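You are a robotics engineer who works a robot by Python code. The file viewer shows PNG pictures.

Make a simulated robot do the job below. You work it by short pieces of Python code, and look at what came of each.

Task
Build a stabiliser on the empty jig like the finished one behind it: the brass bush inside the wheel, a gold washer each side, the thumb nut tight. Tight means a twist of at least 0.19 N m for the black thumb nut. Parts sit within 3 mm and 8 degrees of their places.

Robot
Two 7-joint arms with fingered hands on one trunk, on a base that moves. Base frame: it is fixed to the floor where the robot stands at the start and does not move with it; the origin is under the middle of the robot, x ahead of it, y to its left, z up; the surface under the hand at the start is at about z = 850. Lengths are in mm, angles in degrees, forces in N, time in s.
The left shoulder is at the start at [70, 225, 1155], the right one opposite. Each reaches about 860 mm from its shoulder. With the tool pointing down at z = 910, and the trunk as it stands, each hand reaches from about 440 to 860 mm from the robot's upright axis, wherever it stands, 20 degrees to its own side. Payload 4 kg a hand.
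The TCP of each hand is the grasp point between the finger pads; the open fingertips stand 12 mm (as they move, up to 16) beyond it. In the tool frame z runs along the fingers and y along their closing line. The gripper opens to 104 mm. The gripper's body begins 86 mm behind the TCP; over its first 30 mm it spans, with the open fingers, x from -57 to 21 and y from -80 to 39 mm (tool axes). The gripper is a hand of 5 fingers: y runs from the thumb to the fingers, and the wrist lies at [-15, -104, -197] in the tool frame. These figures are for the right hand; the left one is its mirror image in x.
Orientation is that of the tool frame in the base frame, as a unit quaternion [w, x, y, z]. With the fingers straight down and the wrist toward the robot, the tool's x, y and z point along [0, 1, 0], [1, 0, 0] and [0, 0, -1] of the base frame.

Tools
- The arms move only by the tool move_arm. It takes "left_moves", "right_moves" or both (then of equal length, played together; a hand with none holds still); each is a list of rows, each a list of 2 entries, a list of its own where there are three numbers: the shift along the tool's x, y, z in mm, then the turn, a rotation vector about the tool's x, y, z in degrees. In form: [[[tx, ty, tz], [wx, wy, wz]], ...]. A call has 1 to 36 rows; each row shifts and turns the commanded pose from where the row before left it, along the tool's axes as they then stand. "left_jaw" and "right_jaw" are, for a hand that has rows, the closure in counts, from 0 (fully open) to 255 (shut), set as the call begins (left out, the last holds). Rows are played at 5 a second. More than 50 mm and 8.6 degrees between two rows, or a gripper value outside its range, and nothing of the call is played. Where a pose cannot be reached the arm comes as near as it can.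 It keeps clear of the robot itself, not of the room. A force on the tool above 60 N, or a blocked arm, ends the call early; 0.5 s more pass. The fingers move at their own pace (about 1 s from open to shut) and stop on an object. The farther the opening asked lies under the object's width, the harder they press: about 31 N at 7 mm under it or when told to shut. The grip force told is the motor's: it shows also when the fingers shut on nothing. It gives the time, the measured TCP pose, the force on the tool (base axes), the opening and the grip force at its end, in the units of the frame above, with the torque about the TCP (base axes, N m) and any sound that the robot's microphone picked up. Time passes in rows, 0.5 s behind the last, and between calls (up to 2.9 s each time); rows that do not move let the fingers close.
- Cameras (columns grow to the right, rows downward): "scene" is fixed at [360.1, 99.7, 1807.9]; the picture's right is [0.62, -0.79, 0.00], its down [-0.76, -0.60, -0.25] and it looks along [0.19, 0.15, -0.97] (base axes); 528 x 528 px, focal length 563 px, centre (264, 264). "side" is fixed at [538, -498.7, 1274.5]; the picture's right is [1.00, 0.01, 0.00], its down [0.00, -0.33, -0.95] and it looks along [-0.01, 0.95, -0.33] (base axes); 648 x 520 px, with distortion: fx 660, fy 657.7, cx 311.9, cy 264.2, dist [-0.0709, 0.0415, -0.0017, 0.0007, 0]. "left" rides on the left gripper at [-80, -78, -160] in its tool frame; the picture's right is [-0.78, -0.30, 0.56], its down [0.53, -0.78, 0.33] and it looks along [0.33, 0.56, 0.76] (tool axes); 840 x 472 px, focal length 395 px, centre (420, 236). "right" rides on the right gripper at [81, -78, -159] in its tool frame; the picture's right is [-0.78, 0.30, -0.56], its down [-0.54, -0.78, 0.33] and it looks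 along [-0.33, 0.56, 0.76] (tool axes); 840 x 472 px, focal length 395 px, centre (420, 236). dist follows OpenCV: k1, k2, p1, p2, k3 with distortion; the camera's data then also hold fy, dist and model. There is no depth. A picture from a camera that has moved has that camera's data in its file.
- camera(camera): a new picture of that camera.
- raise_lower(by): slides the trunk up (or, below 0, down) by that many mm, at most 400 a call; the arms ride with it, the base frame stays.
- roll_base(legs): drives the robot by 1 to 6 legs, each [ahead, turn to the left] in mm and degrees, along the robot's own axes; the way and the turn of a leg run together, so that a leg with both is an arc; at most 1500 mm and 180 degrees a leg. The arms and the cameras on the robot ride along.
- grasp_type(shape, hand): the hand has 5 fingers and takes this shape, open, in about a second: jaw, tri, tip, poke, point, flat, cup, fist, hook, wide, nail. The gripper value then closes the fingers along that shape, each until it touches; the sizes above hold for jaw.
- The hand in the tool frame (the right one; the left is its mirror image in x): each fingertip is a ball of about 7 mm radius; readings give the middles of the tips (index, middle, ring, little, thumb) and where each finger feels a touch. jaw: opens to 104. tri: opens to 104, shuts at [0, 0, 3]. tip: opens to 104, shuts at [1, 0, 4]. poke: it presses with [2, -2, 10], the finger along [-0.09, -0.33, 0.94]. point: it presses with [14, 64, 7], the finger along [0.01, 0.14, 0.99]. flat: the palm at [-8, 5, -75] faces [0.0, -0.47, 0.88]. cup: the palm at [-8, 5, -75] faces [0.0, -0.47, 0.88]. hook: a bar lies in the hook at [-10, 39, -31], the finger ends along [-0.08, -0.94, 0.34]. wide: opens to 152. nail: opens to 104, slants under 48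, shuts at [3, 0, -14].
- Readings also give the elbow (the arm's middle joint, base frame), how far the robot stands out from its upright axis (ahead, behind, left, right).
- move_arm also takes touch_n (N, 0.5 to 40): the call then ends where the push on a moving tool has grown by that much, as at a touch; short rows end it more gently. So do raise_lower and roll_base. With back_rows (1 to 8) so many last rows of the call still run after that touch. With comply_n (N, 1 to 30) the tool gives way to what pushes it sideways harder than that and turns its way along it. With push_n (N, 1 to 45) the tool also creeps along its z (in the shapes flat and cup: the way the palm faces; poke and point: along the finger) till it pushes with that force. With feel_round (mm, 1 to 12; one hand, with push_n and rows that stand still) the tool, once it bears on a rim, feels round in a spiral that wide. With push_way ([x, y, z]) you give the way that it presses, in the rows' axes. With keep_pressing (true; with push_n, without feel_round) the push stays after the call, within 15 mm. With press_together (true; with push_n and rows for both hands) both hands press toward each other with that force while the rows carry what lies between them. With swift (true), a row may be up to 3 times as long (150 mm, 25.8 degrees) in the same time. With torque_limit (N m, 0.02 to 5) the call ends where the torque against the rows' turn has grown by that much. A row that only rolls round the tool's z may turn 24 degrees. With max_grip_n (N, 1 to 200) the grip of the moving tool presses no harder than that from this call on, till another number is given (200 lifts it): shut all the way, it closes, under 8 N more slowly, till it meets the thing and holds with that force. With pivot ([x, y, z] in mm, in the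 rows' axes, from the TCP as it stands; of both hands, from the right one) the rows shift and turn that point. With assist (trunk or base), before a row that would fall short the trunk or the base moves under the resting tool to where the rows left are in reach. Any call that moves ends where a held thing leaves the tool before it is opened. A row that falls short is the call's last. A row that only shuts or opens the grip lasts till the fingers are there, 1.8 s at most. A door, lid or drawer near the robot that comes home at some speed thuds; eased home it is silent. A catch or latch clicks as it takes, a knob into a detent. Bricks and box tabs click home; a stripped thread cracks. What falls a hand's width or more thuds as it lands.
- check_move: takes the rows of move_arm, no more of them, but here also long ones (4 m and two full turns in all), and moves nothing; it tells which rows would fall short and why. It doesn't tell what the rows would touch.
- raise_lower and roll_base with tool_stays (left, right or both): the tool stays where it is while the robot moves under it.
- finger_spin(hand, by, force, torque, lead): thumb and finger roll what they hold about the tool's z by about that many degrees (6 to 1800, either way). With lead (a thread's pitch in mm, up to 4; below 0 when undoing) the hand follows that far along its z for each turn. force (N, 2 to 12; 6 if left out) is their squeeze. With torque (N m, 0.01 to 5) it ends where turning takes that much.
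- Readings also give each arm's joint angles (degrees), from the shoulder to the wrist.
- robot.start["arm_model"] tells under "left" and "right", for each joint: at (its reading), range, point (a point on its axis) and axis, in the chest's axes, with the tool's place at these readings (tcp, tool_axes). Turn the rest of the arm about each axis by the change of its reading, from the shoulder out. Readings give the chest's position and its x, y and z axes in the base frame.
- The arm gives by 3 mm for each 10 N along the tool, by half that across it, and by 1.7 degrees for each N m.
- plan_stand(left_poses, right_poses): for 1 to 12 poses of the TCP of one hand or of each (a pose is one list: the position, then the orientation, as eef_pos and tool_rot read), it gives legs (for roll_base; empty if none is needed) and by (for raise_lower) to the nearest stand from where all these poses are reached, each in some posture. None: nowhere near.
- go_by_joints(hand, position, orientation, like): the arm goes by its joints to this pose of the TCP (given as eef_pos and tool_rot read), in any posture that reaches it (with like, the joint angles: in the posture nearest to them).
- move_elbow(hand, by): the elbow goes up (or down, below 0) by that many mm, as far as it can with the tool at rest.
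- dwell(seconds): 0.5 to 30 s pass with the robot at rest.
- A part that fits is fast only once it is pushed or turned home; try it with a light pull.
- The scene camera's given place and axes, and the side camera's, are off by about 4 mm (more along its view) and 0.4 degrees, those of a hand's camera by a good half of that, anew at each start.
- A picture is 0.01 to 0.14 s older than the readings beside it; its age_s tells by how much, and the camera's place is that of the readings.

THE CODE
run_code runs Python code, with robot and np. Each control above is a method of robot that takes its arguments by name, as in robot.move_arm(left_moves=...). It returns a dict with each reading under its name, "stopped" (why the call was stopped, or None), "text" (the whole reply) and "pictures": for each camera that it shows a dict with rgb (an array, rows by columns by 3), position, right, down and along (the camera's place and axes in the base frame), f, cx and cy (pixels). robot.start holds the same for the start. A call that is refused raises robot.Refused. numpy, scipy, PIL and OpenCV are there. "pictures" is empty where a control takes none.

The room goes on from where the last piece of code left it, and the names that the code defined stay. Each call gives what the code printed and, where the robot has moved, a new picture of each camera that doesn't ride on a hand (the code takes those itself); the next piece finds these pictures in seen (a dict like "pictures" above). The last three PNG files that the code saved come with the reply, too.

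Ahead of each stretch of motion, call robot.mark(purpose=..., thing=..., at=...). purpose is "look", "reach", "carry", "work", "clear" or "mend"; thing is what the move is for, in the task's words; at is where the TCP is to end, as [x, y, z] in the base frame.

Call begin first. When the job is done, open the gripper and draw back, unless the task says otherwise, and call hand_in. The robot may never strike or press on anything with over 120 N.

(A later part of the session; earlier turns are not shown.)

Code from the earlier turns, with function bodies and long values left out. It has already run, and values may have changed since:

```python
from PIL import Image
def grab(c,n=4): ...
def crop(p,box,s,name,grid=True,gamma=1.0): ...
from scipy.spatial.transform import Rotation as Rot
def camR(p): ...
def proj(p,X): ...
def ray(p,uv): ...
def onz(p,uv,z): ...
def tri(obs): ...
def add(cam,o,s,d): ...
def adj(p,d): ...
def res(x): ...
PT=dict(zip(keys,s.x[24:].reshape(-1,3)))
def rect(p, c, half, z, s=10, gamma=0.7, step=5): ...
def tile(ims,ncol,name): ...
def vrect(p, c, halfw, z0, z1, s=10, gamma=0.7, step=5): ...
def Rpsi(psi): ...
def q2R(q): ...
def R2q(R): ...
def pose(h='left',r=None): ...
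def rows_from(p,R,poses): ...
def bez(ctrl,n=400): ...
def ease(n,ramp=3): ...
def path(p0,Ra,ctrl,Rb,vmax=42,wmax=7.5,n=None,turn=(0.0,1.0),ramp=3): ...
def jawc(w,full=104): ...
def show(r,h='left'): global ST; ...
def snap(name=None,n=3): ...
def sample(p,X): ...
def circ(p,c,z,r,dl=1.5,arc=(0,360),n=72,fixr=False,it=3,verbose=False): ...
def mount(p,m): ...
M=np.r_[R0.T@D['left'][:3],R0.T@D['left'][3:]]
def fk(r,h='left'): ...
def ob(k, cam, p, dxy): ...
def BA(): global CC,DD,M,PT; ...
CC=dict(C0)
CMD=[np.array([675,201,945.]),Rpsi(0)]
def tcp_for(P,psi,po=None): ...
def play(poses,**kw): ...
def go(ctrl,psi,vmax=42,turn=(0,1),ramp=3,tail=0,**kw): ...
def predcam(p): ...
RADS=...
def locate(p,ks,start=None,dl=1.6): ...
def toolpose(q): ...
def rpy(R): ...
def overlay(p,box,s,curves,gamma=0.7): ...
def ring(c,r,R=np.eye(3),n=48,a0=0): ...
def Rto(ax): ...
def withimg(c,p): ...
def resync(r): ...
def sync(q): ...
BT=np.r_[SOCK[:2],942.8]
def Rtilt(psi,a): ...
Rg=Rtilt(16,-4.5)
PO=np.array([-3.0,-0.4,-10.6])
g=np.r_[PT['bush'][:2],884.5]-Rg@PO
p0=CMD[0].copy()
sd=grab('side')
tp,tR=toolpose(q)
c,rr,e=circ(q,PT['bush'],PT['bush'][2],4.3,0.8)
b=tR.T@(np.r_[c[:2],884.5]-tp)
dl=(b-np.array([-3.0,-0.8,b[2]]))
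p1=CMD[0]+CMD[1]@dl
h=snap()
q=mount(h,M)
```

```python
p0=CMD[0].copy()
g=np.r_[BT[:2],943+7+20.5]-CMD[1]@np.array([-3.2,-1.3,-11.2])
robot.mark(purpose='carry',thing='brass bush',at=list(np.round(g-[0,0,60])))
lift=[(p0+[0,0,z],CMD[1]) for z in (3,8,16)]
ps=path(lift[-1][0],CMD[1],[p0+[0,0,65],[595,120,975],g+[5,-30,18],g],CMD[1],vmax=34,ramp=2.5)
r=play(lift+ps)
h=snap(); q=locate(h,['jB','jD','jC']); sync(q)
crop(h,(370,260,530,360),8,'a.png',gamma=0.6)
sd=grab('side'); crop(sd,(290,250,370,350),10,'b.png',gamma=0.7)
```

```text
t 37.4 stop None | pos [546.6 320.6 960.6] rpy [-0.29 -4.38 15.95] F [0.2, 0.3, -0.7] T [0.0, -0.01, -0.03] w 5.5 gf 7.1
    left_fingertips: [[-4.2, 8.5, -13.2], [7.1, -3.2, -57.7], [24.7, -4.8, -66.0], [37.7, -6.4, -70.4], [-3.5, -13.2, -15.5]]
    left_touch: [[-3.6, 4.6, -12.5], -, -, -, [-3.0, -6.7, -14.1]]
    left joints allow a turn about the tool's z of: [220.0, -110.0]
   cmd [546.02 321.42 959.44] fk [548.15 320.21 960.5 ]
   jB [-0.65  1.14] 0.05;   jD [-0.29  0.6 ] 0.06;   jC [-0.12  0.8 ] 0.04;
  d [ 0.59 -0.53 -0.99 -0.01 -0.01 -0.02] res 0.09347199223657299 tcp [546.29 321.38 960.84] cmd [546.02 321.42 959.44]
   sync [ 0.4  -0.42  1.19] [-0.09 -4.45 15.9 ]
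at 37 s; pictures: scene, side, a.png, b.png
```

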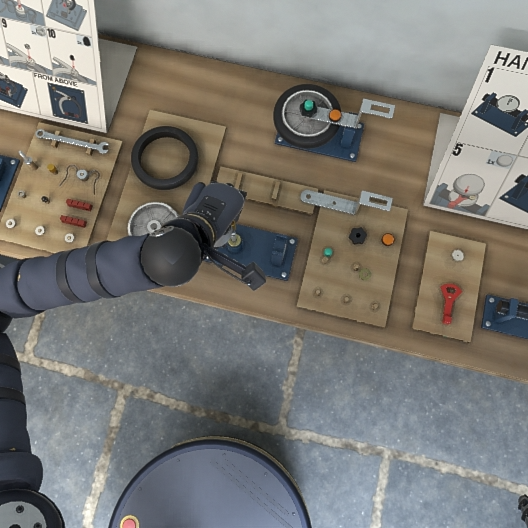

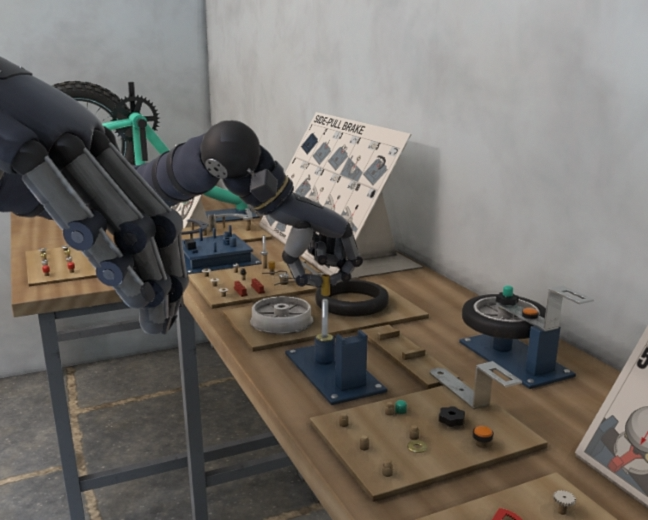

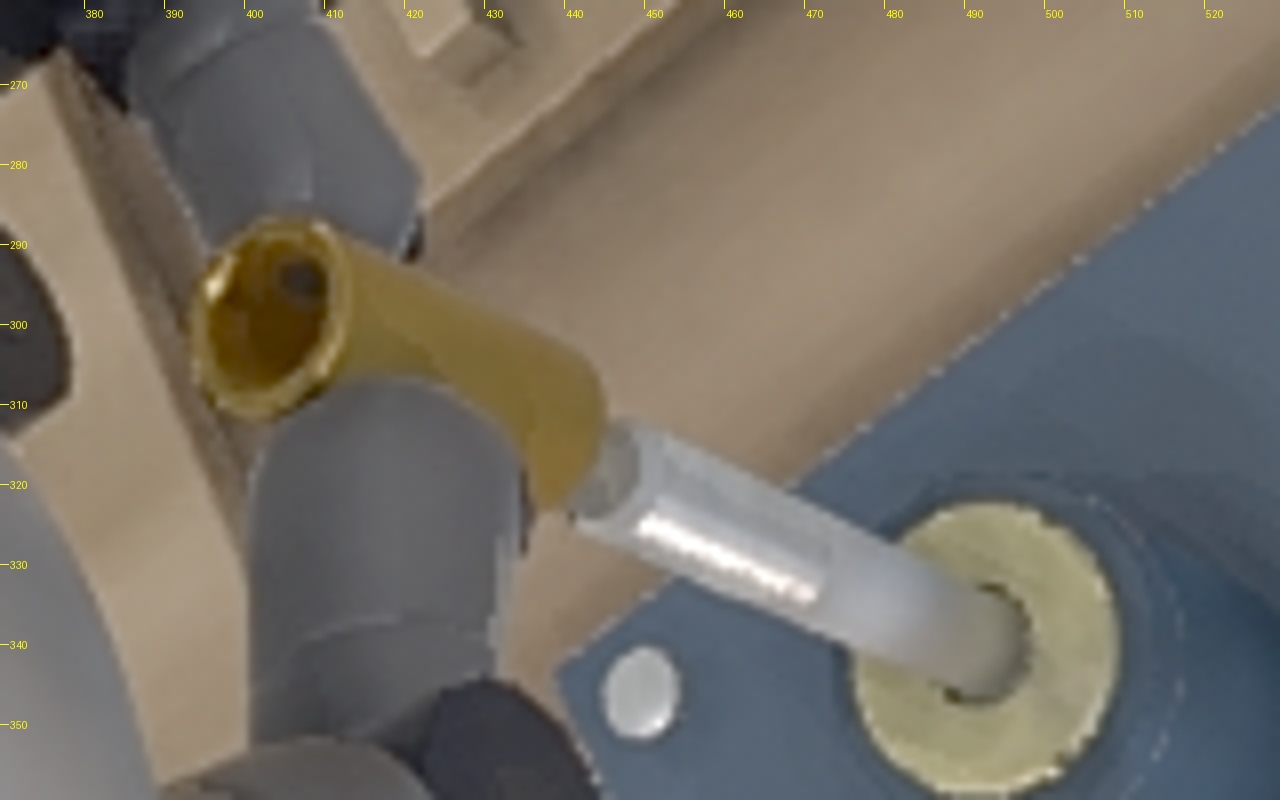

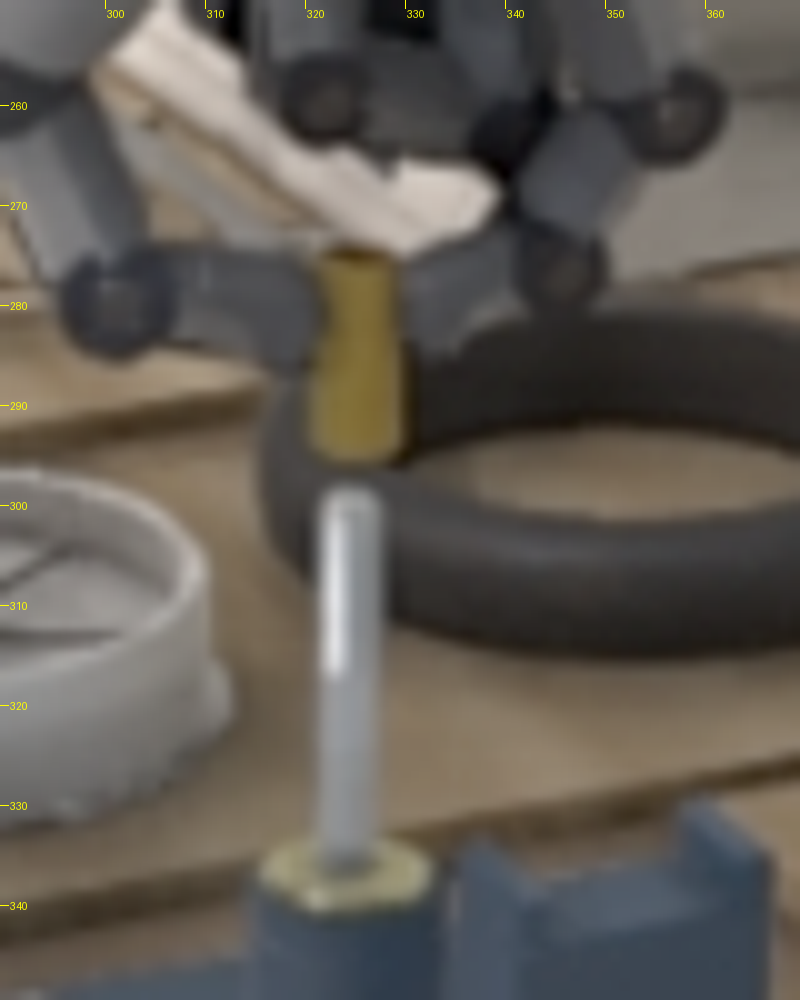

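```python
tp,tR=toolpose(q); SS=withimg(CC['side'],sd)
zt=tp[2]+18.8
t0=onz(q,(370+270/8,260+318/8),zt)
ct,rr,e=circ(q,t0,zt,5.7,0.6,arc=(20,170)); print('top outer',ct,rr,e)
ct,rr,e=circ(q,t0,zt,4.7,0.5); print('top inner',ct,rr,e)
cb,rr,e=circ(q,ct,zt-28,5.6,1.0,arc=(170,320),fixr=True); print('bottom',cb,rr,e)
bt,rr,e=circ(q,BT,BT[2],3.2,0.7,arc=(150,330),fixr=True); print('bolt',bt,e)
print(tri([(q,proj(q,ct)),(SS,(290+357/10-.4,250+257/10))]),tri([(q,proj(q,bt)),(SS,(290+351/10-.4,250+494/10))]))
cur=[(ring(ct,5.6),'red'),(ring(cb,5.6),'red'),(ring(bt,3.2),'lime'),(ring(bt-[0,0,10],4),'lime'),(ring(bt-[0,0,30],4),'lime'),(ring(np.r_[bt[:2],888],4),'lime')]
tile([overlay(q,(390,270,510,360),10,cur),overlay(SS,(305,265,345,355),10,cur)],2,'a.png')
Image.open('a.png').crop((0,0,1600,900)).save('a.png')
```

```text
top outer [543.56 316.91 979.42] 5.163712909452923 0.10436492681755068
top inner [543.86 316.15 979.42] 4.525685176838403 0.04313109205711731
bottom [543.57 316.85 951.42] 5.6 0.08345675534840617
bolt [544.67 317.71 942.8 ] 0.0314100615003228
[545.25 318.31 976.64] [544.63 317.6  943.07]
at 37 s; pictures: a.png
```

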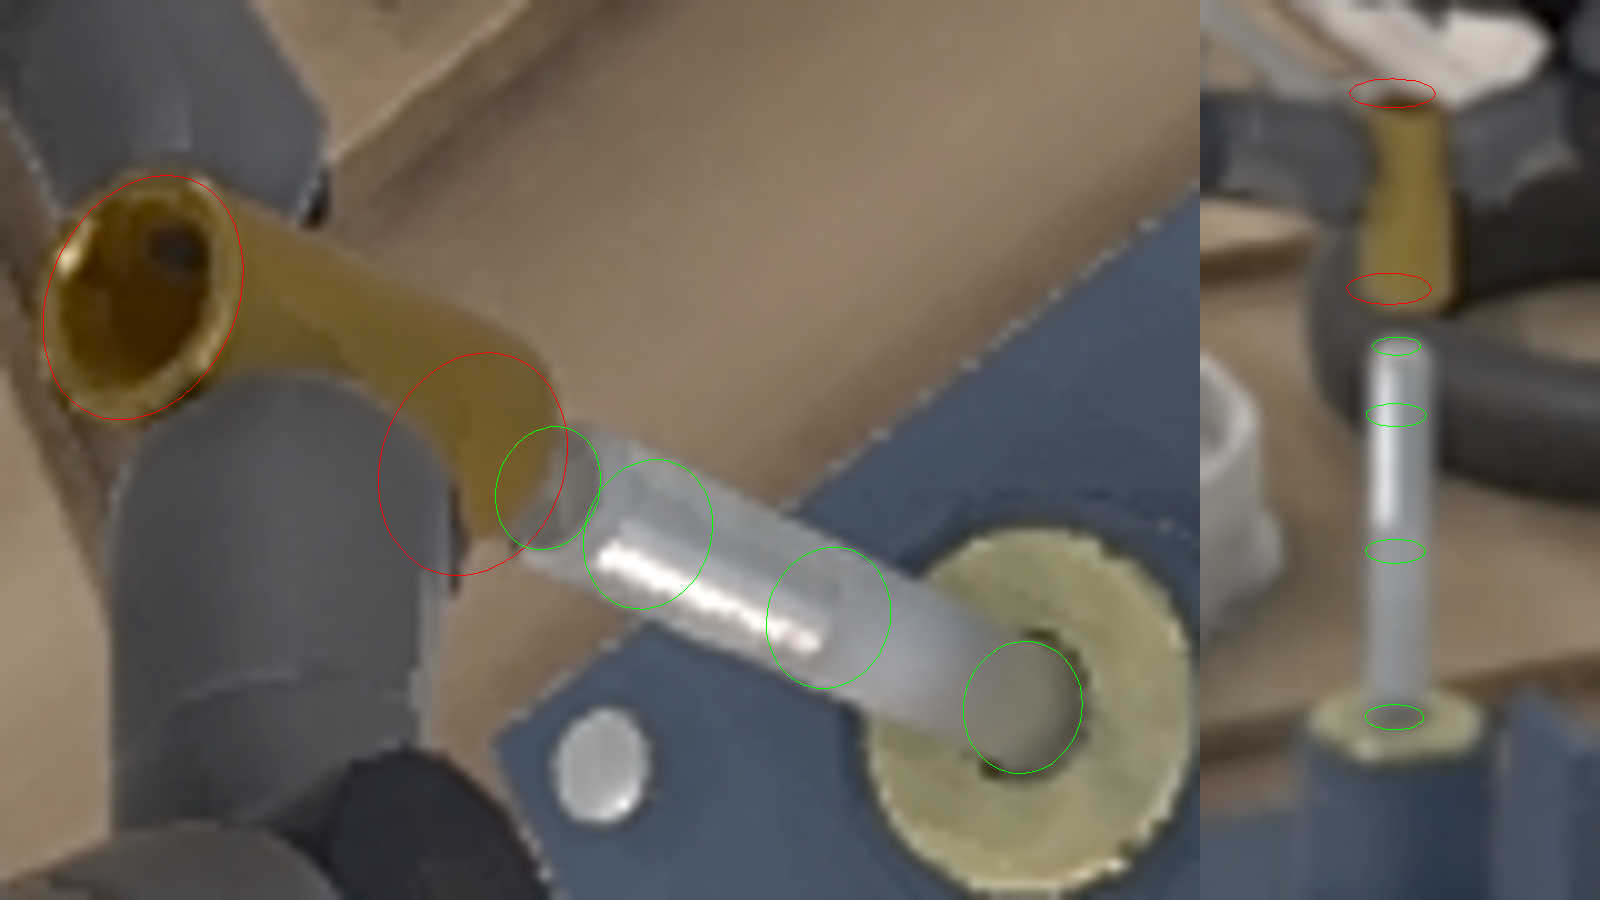

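```python
p0=CMD[0]+[-0.6,-0.5,0]
r=play([(p0-[0,0,z],CMD[1]) for z in [1,3,5,7,9,12,16,21,26,31,36,41,46,51,55,58,60,62,64]],touch_n=2.2)
h=snap(); q=locate(h,['jB','jD']); sync(q)
crop(h,(340,240,520,380),6,'a.png',gamma=0.6)
sd=grab('side'); crop(sd,(280,280,380,370),10,'b.png',gamma=0.7)
```

```text
t 41.4 stop None | pos [546.4 321.5 898.1] rpy [-0.06 -4.49 15.94] F [-0.1, 0.1, 2.0] T [-0.01, -0.01, 0.01] w 5.5 gf 6.9
    left_fingertips: [[-4.2, 8.5, -13.2], [7.1, -3.2, -57.7], [24.7, -4.8, -66.0], [37.7, -6.4, -70.4], [-3.5, -13.2, -15.5]]
    left_touch: [[-3.0, 4.1, -12.9], -, -, -, [-2.9, -7.6, -12.6]]
    left joints allow a turn about the tool's z of: [220.0, -110.0]
   cmd [545.83 320.49 896.62] fk [546.01 321.06 897.74]
   jB [-0.6  -0.72] 0.05;   jD [-0.38 -0.58] 0.06;
  d [ 0.42  0.57  0.02  0.02 -0.   -0.04] res 0.15001628574503914 tcp [545.63 321.49 898.24] cmd [545.83 320.49 896.62]
   sync [-0.07  0.58  1.38] [-0.14 -4.48 15.96]
at 41 s; pictures: scene, side, a.png, b.png
```

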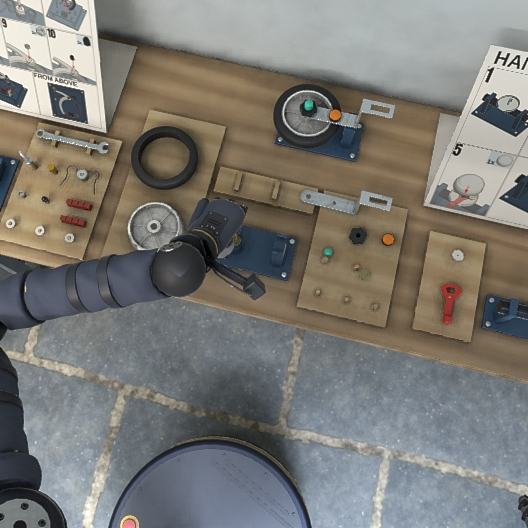

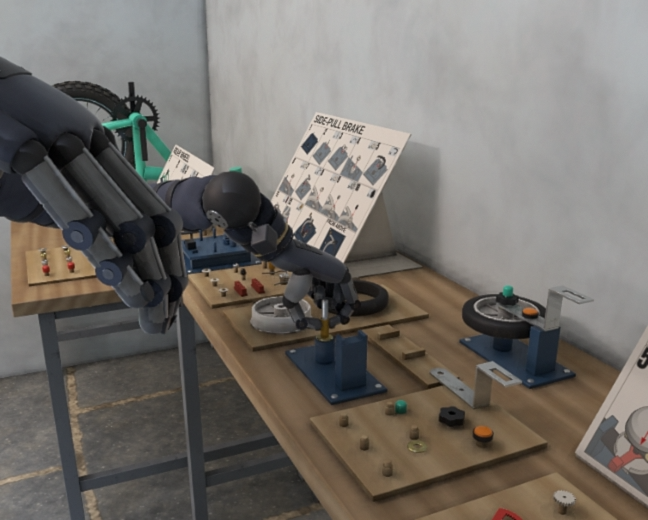

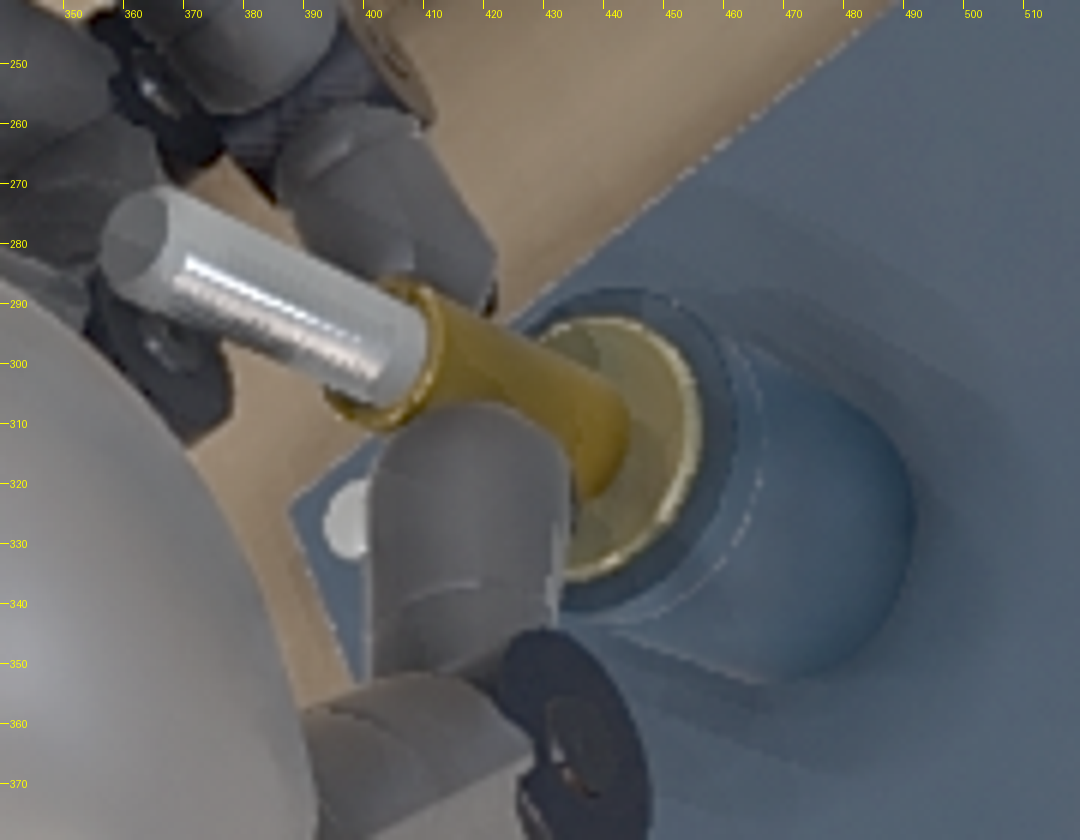

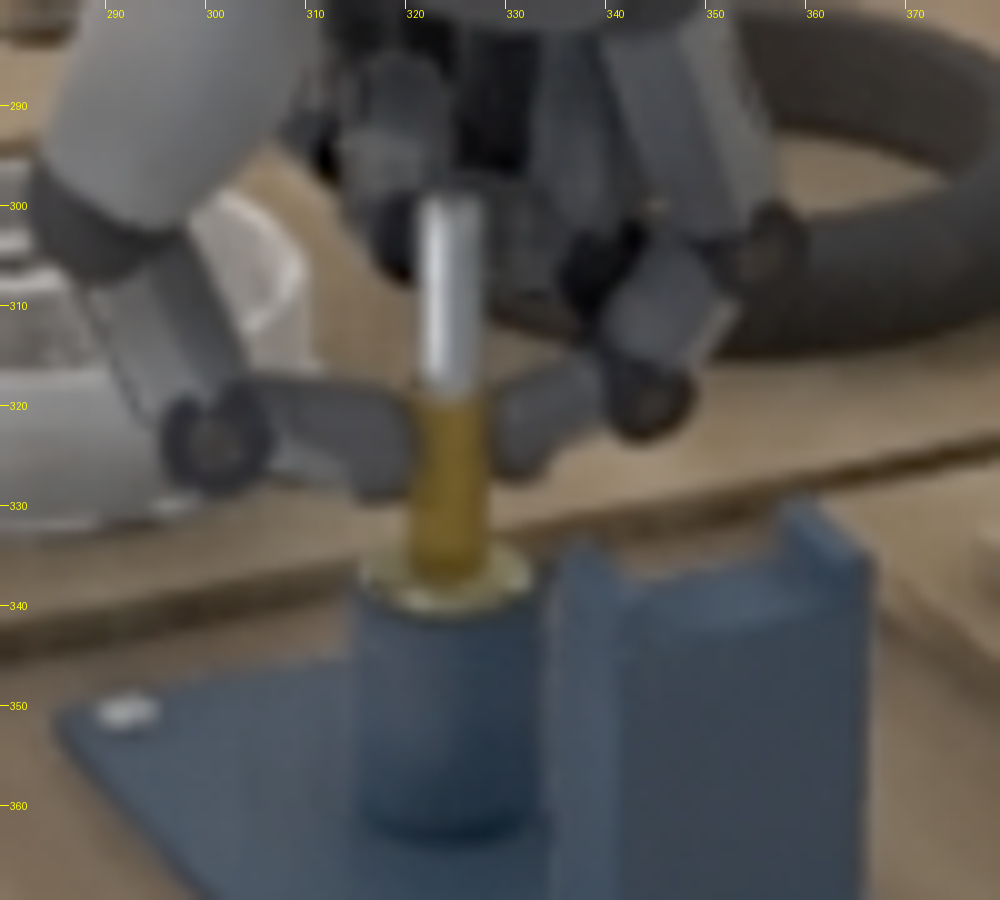

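```python
CMD[0][2]-=0.8
robot.mark(purpose='clear',thing='brass bush',at=list(np.round(CMD[0]+[0,0,60])))
r=play([(CMD[0],CMD[1])],left_jaw=jawc(27))
TY=np.array([590.8,520.2,865.])
robot.mark(purpose='reach',thing='tyre',at=[591,517,862])
p0=CMD[0].copy()
r=go([p0+[0,0,40],p0+[0,0,75],[560,400,985],[588,505,960],[591,517,915]],0,vmax=36,turn=(0.2,0.9))
r=show(robot.grasp_type(shape='wide',hand='left'))
h=snap(); q=mount(h,M)
Image.fromarray(h['rgb']).resize((1680,944),Image.BICUBIC).save('a.png')
sd=grab('side'); crop(sd,(240,200,440,350),6,'b.png',gamma=0.7)
```

```text
t 42.9 stop None | pos [547.1 320.8 895.2] rpy [-0.13 -4.4  15.94] F [-0.7, -0.1, 0.4] T [0.02, 0.02, 0.0] w 27.4 gf 0.1
    left_mean force: [0.01, 0.12, 0.88]
    left_fingertips: [[-2.4, 20.9, -13.8], [8.7, -4.5, -47.9], [24.8, -7.0, -57.8], [36.3, -7.5, -64.1], [-1.9, -21.7, -15.5]]
    left joints allow a turn about the tool's z of: [220.0, -110.0]
   cmd [545.76 321.07 897.2 ] fk [546.31 320.21 896.95]
t 45.7 stop None | pos [591.5 518.4 912.5] rpy [-0.16  0.16 -0.  ] F [0.1, -0.5, 0.2] T [0.02, 0.05, 0.01] w 27.4 gf 0.0
    left_fingertips: [[-2.4, 20.9, -13.8], [8.7, -4.5, -47.9], [25.4, -6.6, -56.3], [36.3, -8.8, -62.4], [-1.9, -21.7, -15.5]]
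    left joints allow a turn about the tool's z of: [70.0, -140.0]
   cmd [591. 517. 915.] fk [590.42 517.27 913.59]
t 46.6 stop None | pos [591.6 518.5 912.9] rpy [-0.08  0.08 -0.  ] F [0.3, 0.4, -0.1] T [0.0, 0.0, 0.01] w 151.0 gf 0.1
    left_fingertips: [[-5.0, 79.7, -12.5], [11.5, 81.0, -12.2], [27.8, 78.8, -13.7], [45.5, 68.5, -27.8], [1.1, -82.9, -13.6]]
at 47 s; pictures: scene, side, a.png, b.png
```

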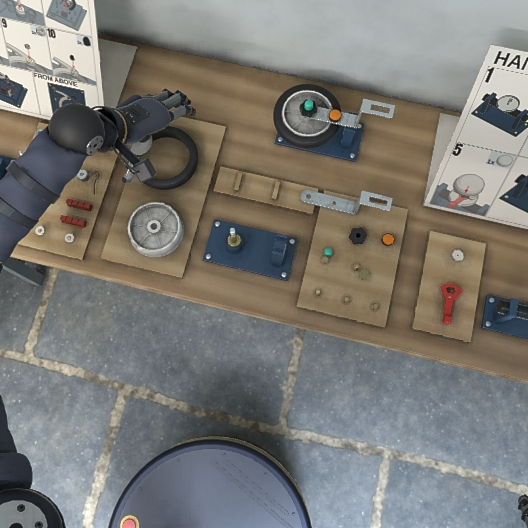

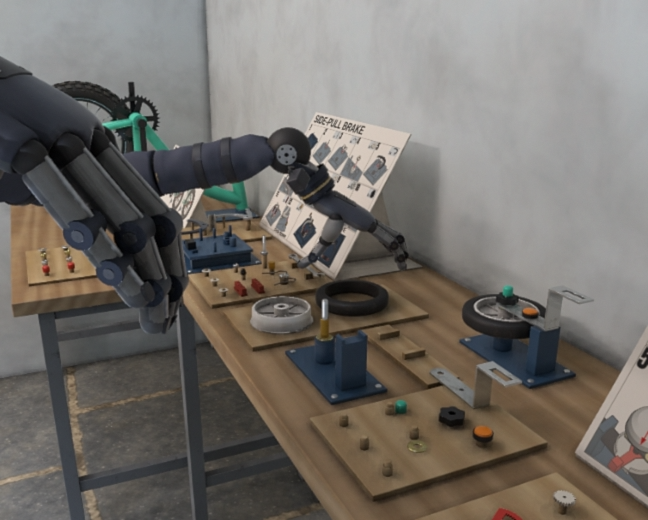

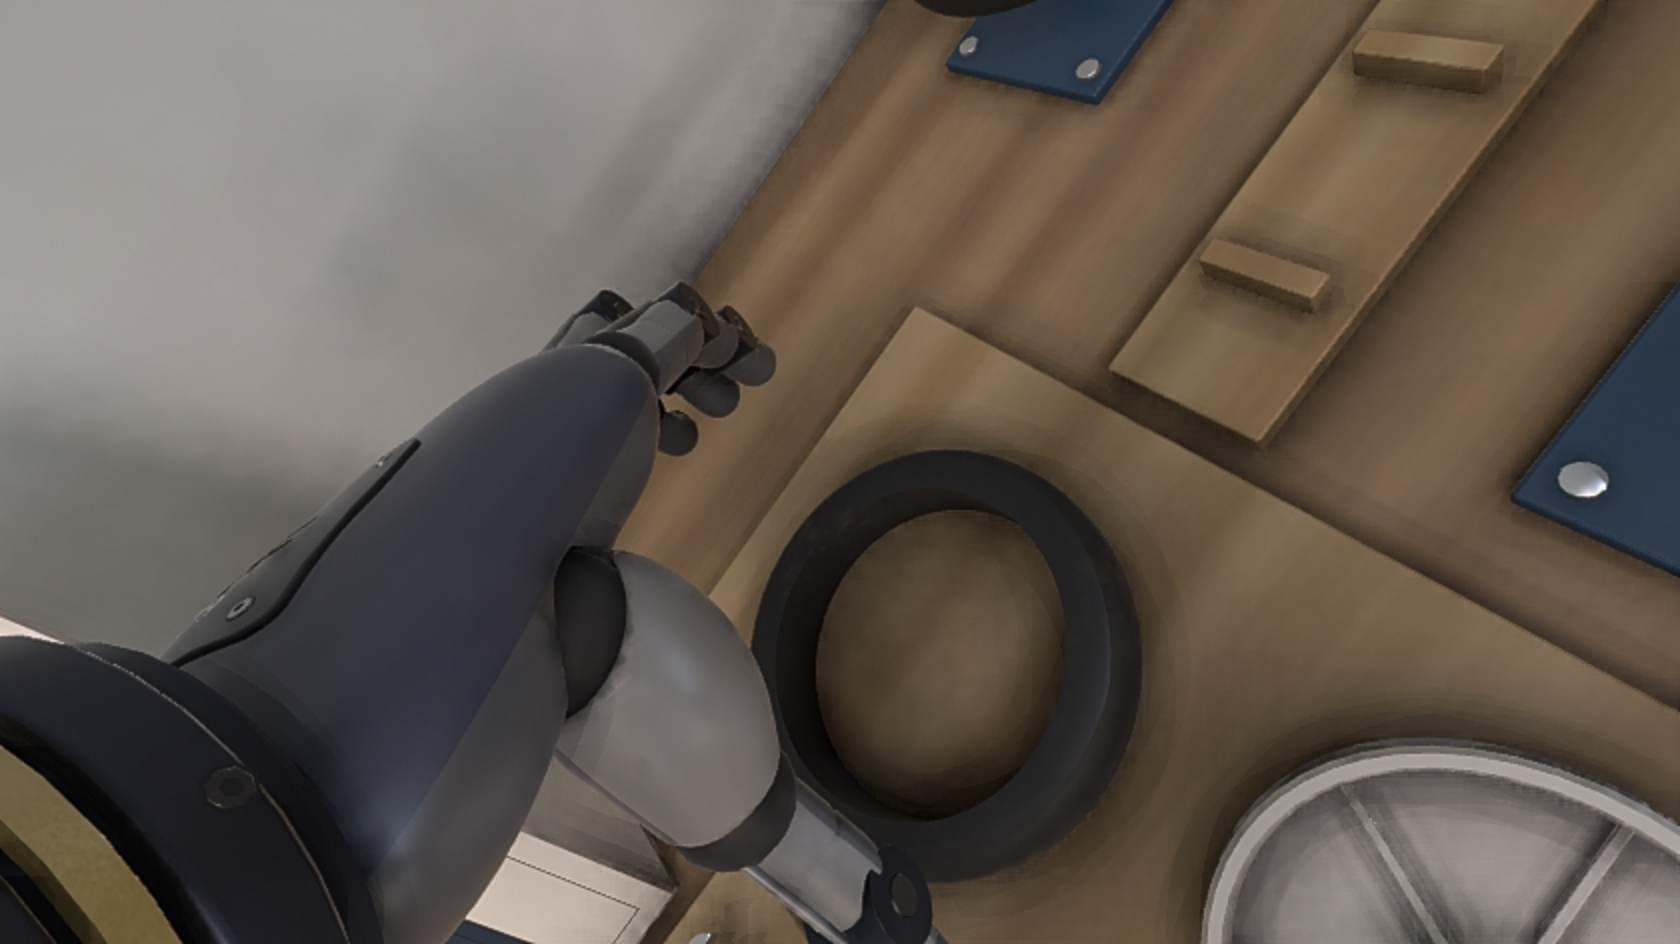

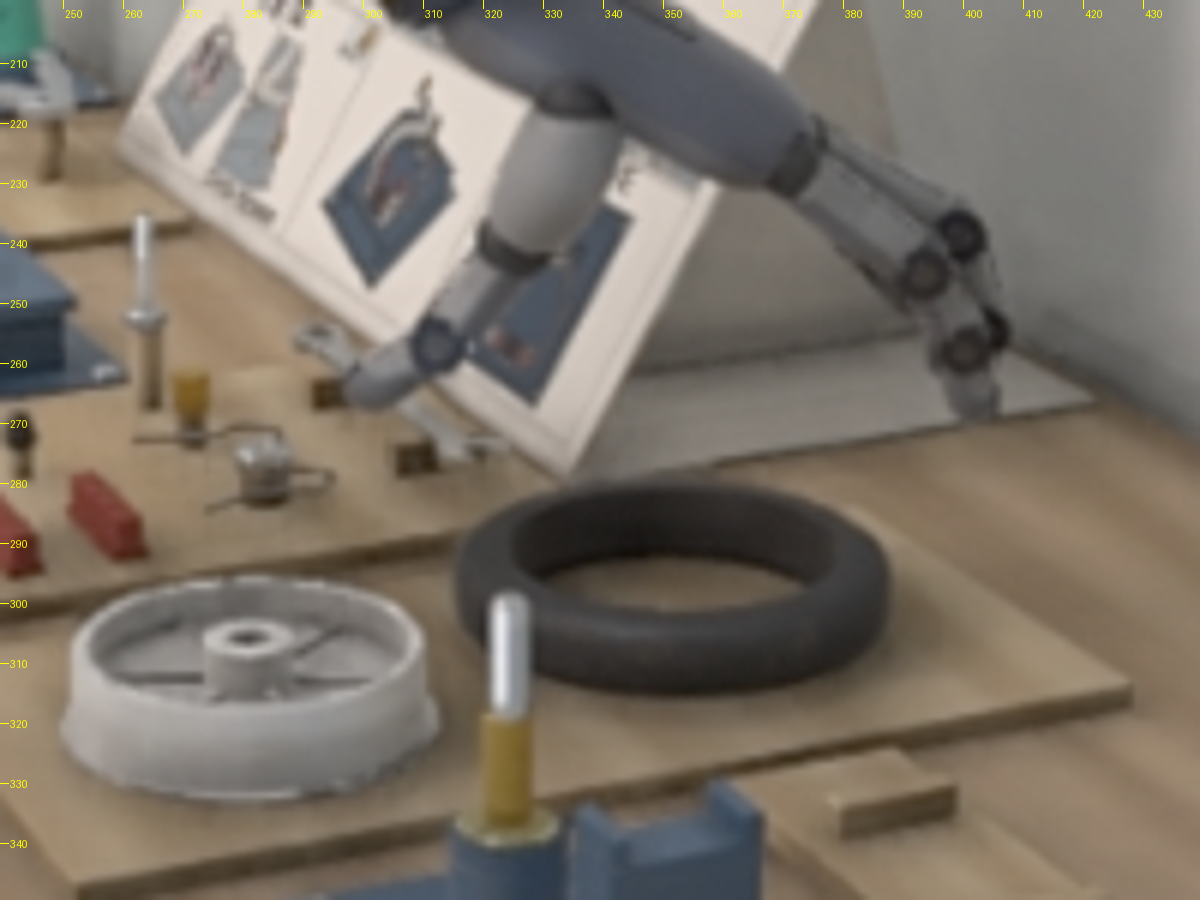

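```python
RADS['mB']=4.03
q=locate(h,['jA','mB']); sync(q)
c1,r1,e1=circ(q,TY,854.5,44,3,arc=(-10,130)); print(c1,r1,e1)
c2,r2,e2=circ(q,TY,874.5,46,3,arc=(170,290)); print(c2,r2,e2)
c3,r3,e3=circ(q,TY,864.5,61,3); print(c3,r3,e3)
cur=[(ring([590.8,520.2,874.5],46),'red'),(ring([590.8,520.2,854.5],44),'lime'),(ring([590.8,520.2,864.5],60),'yellow'),(ring(PT['hub']-[0,0,1],45.5),'red')]
overlay(q,(350,200,840,472),3,cur,gamma=0.5).save('a.png')
```

```text
jA [1.37 0.72] 0.05;   mB [2.79 0.57] 0.09;
  d [-0.97 -1.01 -1.13 -0.01  0.05  0.02] res 0.15647542135309322 tcp [590.92 518.15 914.24] cmd [591. 517. 915.]
   sync [-0.78  1.05 -1.18] [-0.05  0.23  0.03]
[590.93 520.69 854.5 ] 46.258710076032244 0.00980912026619839
[591.64 521.54 874.5 ] 46.745009634298825 0.015146920686193254
[589.35 518.99 864.5 ] 59.381594161615574 0.05381245049313599
at 47 s; pictures: a.png
```

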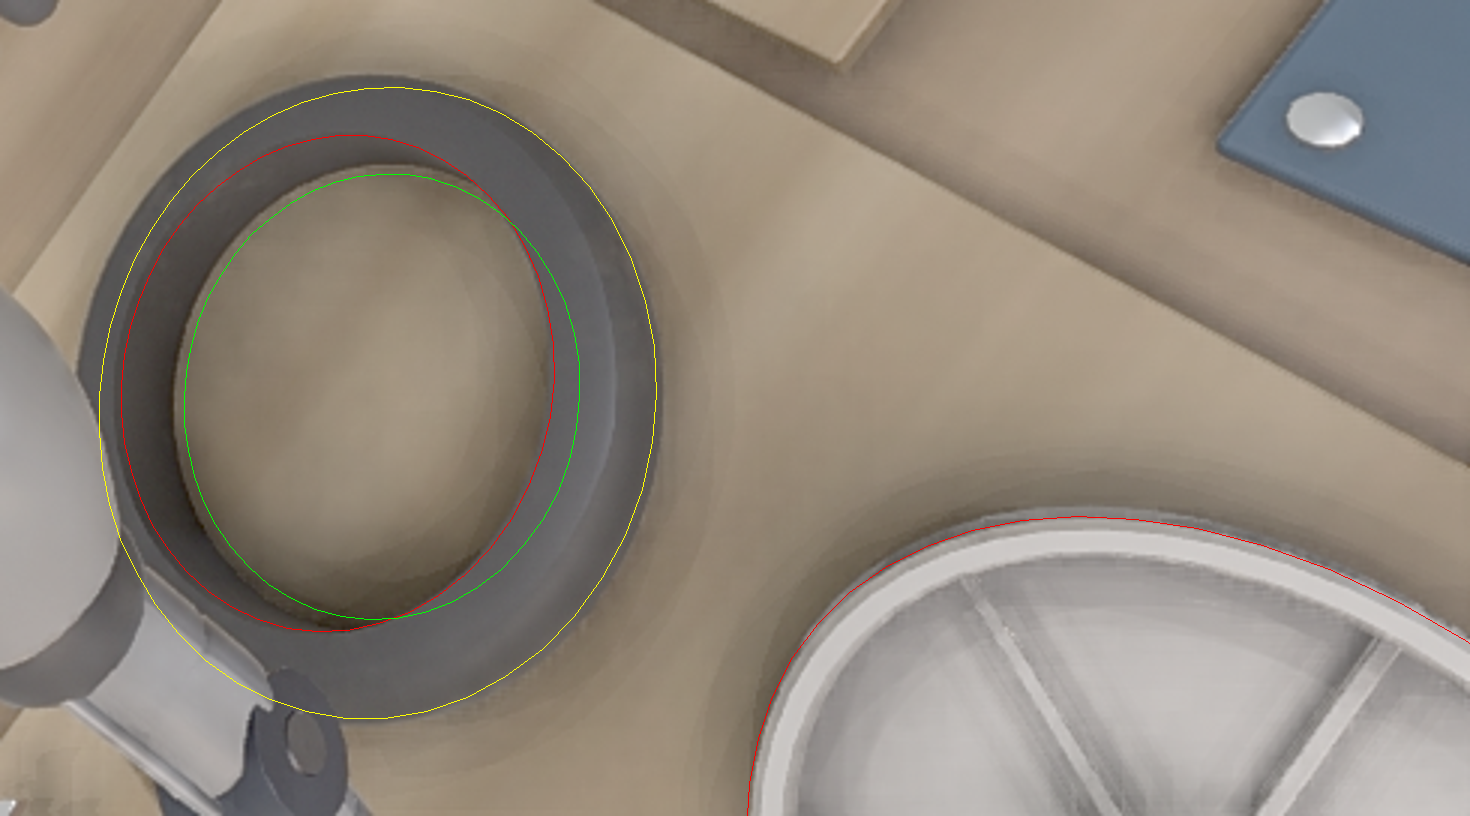

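```python
TY=np.array([590.9,520.6,864.5])
g=np.array([TY[0]+0.5,TY[1]-4,865])
r=go([g+[0,0,20],g],0,vmax=14,left_jaw=jawc(136,152))
h=snap(); q=locate(h,['jA','mB']); sync(q)
crop(h,(250,100,650,472),3,'a.png',gamma=0.5)
sd=grab('side'); crop(sd,(280,240,420,330),10,'b.png',gamma=0.6)
```

```text
t 48.3 stop None | pos [592.8 515.  866.5] rpy [-0.08  0.08 -0.  ] F [-0.4, 0.5, 0.3] T [0.01, 0.01, 0.0] w 135.7 gf 0.1
    left_fingertips: [[-5.6, 73.3, -6.5], [10.9, 74.7, -5.7], [28.3, 76.5, -9.4], [43.6, 72.5, -31.5], [0.7, -75.1, -6.7]]
    left joints allow a turn about the tool's z of: [60.0, -140.0]
   cmd [591.4 516.6 865. ] fk [592.19 514.26 865.41]
   jA [-0.12  0.83] 0.05;   mB [-0.4  -0.45] 0.0;
  d [-0.27 -0.8   0.47 -0.01  0.03  0.3 ] res 0.18369252598526487 tcp [591.82 516.76 867.34] cmd [591.4 516.6 865. ]
   sync [-0.71 -0.07  1.64] [-0.23  0.25  0.29]
at 48 s; pictures: scene, side, a.png, b.png
```

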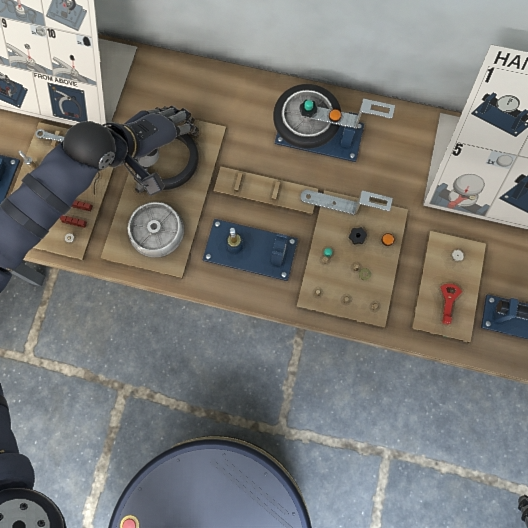

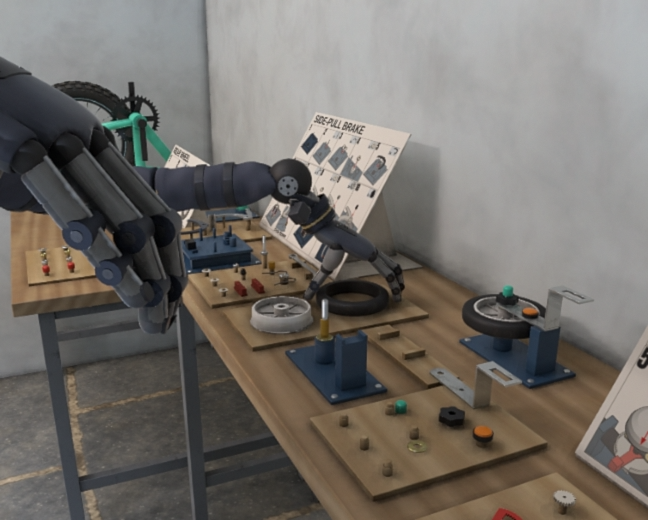

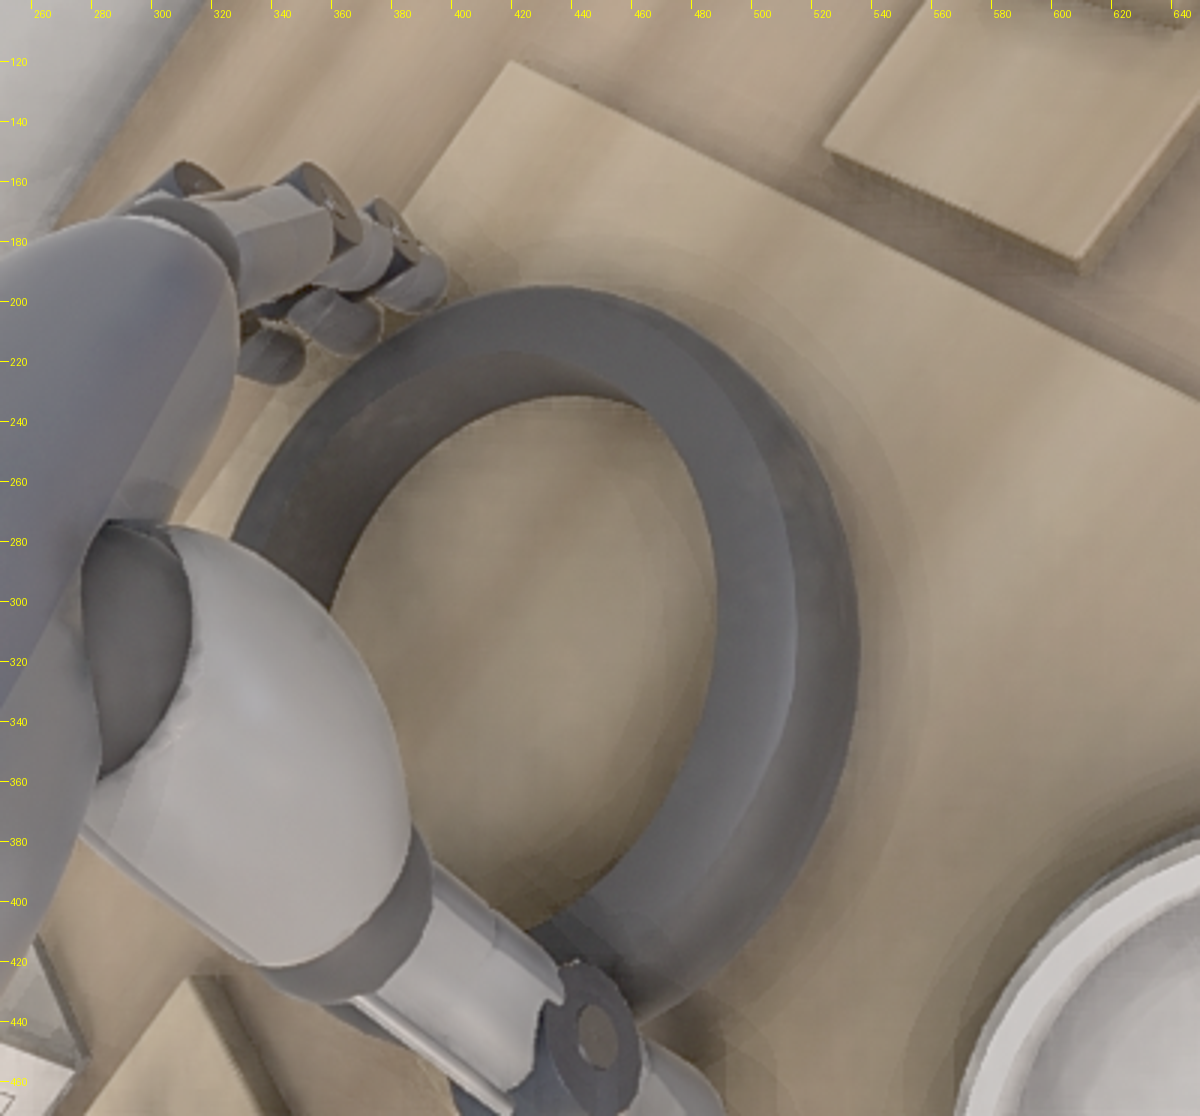

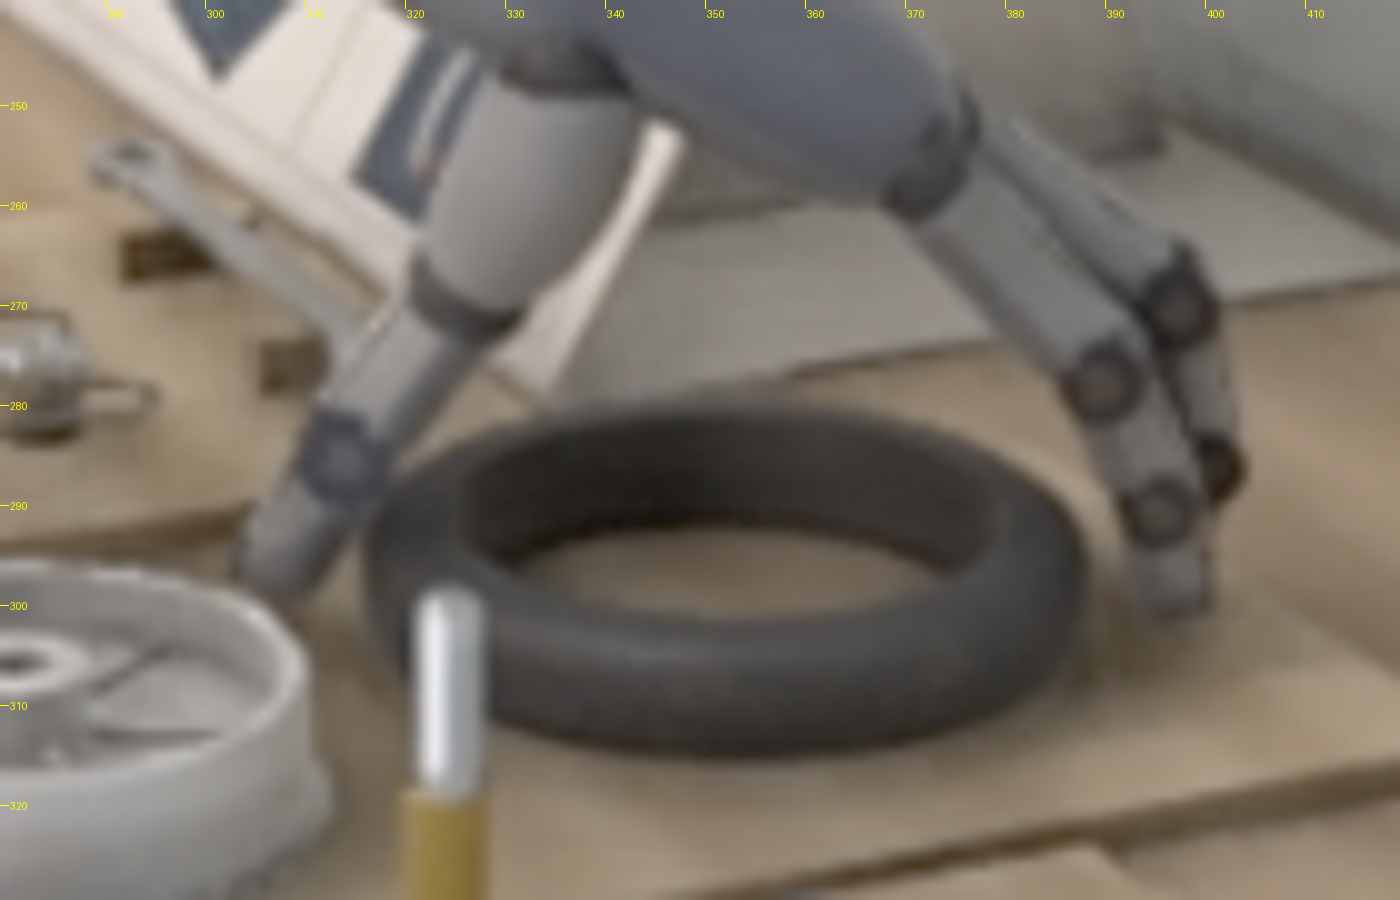

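```python
def ony(p,uv,y):
    d=ray(p,uv); return p['position']+d*(y-p['position'][1])/d[1]
print(ony(CC['side'],(307.5,295),517),ony(CC['side'],(396,297),510.5),proj(CC['side'],[591-60,520.6,864.5]))
q=locate(h,['jA']); 
c1,r1,e1=circ(q,TY,854.5,46.2,2,arc=(-10,100),fixr=True); c2,r2,e2=circ(q,TY,874.5,46.4,2,arc=(200,300),fixr=True); print(c1,c2)
sync(q)
```

```text
[517.77 517.   869.76] [663.7  510.5  869.38] [315.49 297.2 ]
   jA [-0.12  0.83] 0.05;
  d [ 0.05 -0.7   0.24 -0.01 -0.   -0.  ] res 0.012880937744654375 tcp [592.14 516.87 867.1 ] cmd [590.69 516.53 866.64]
[592.18 521.56 854.5 ] [592.57 522.26 874.5 ]
   sync [ 0.83 -0.3  -0.19] [-0.23  0.22 -0.  ]
at 48 s; pictures: none, as the robot has not moved
```

```python
p1=CMD[0]+[0.3,0.8,0]
r=play([(p1,CMD[1])]*2,left_jaw=255,max_grip_n=30)
h=snap(); q=locate(h,['jA']); sync(q)
crop(h,(250,100,650,472),3,'a.png',gamma=0.5)
sd=grab('side'); crop(sd,(280,240,420,330),10,'b.png',gamma=0.6)
```

```text
t 50.4 stop None | pos [593.9 515.  867.5] rpy [ 0.   -0.49  0.  ] F [-0.8, -0.6, 4.6] T [0.01, -0.17, -0.01] w 122.8 gf 29.0
    left_fingertips: [[-5.8, 63.3, -0.3], [11.2, 61.6, 3.2], [27.4, 58.6, -0.1], [43.4, 55.2, -18.6], [-0.6, -74.3, -4.9]]
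    left_touch: [[-6.5, 55.3, -12.0], [9.5, 62.2, 7.9], -, -, [1.2, -65.2, -13.3]]
    left joints allow a turn about the tool's z of: [60.0, -140.0]
   cmd [591.82 517.03 866.45] fk [592.81 515.18 868.11]
   jA [ 1.45 -0.08] 0.07;
  d [-1.34 -0.01 -0.22  0.    0.01 -0.  ] res 0.020928422228536192 tcp [590.96 516.16 866.71] cmd [591.82 517.03 866.45]
   sync [ 0.51 -0.94  0.92] [-0.01 -0.48 -0.04]
at 50 s; pictures: scene, side, a.png, b.png
```

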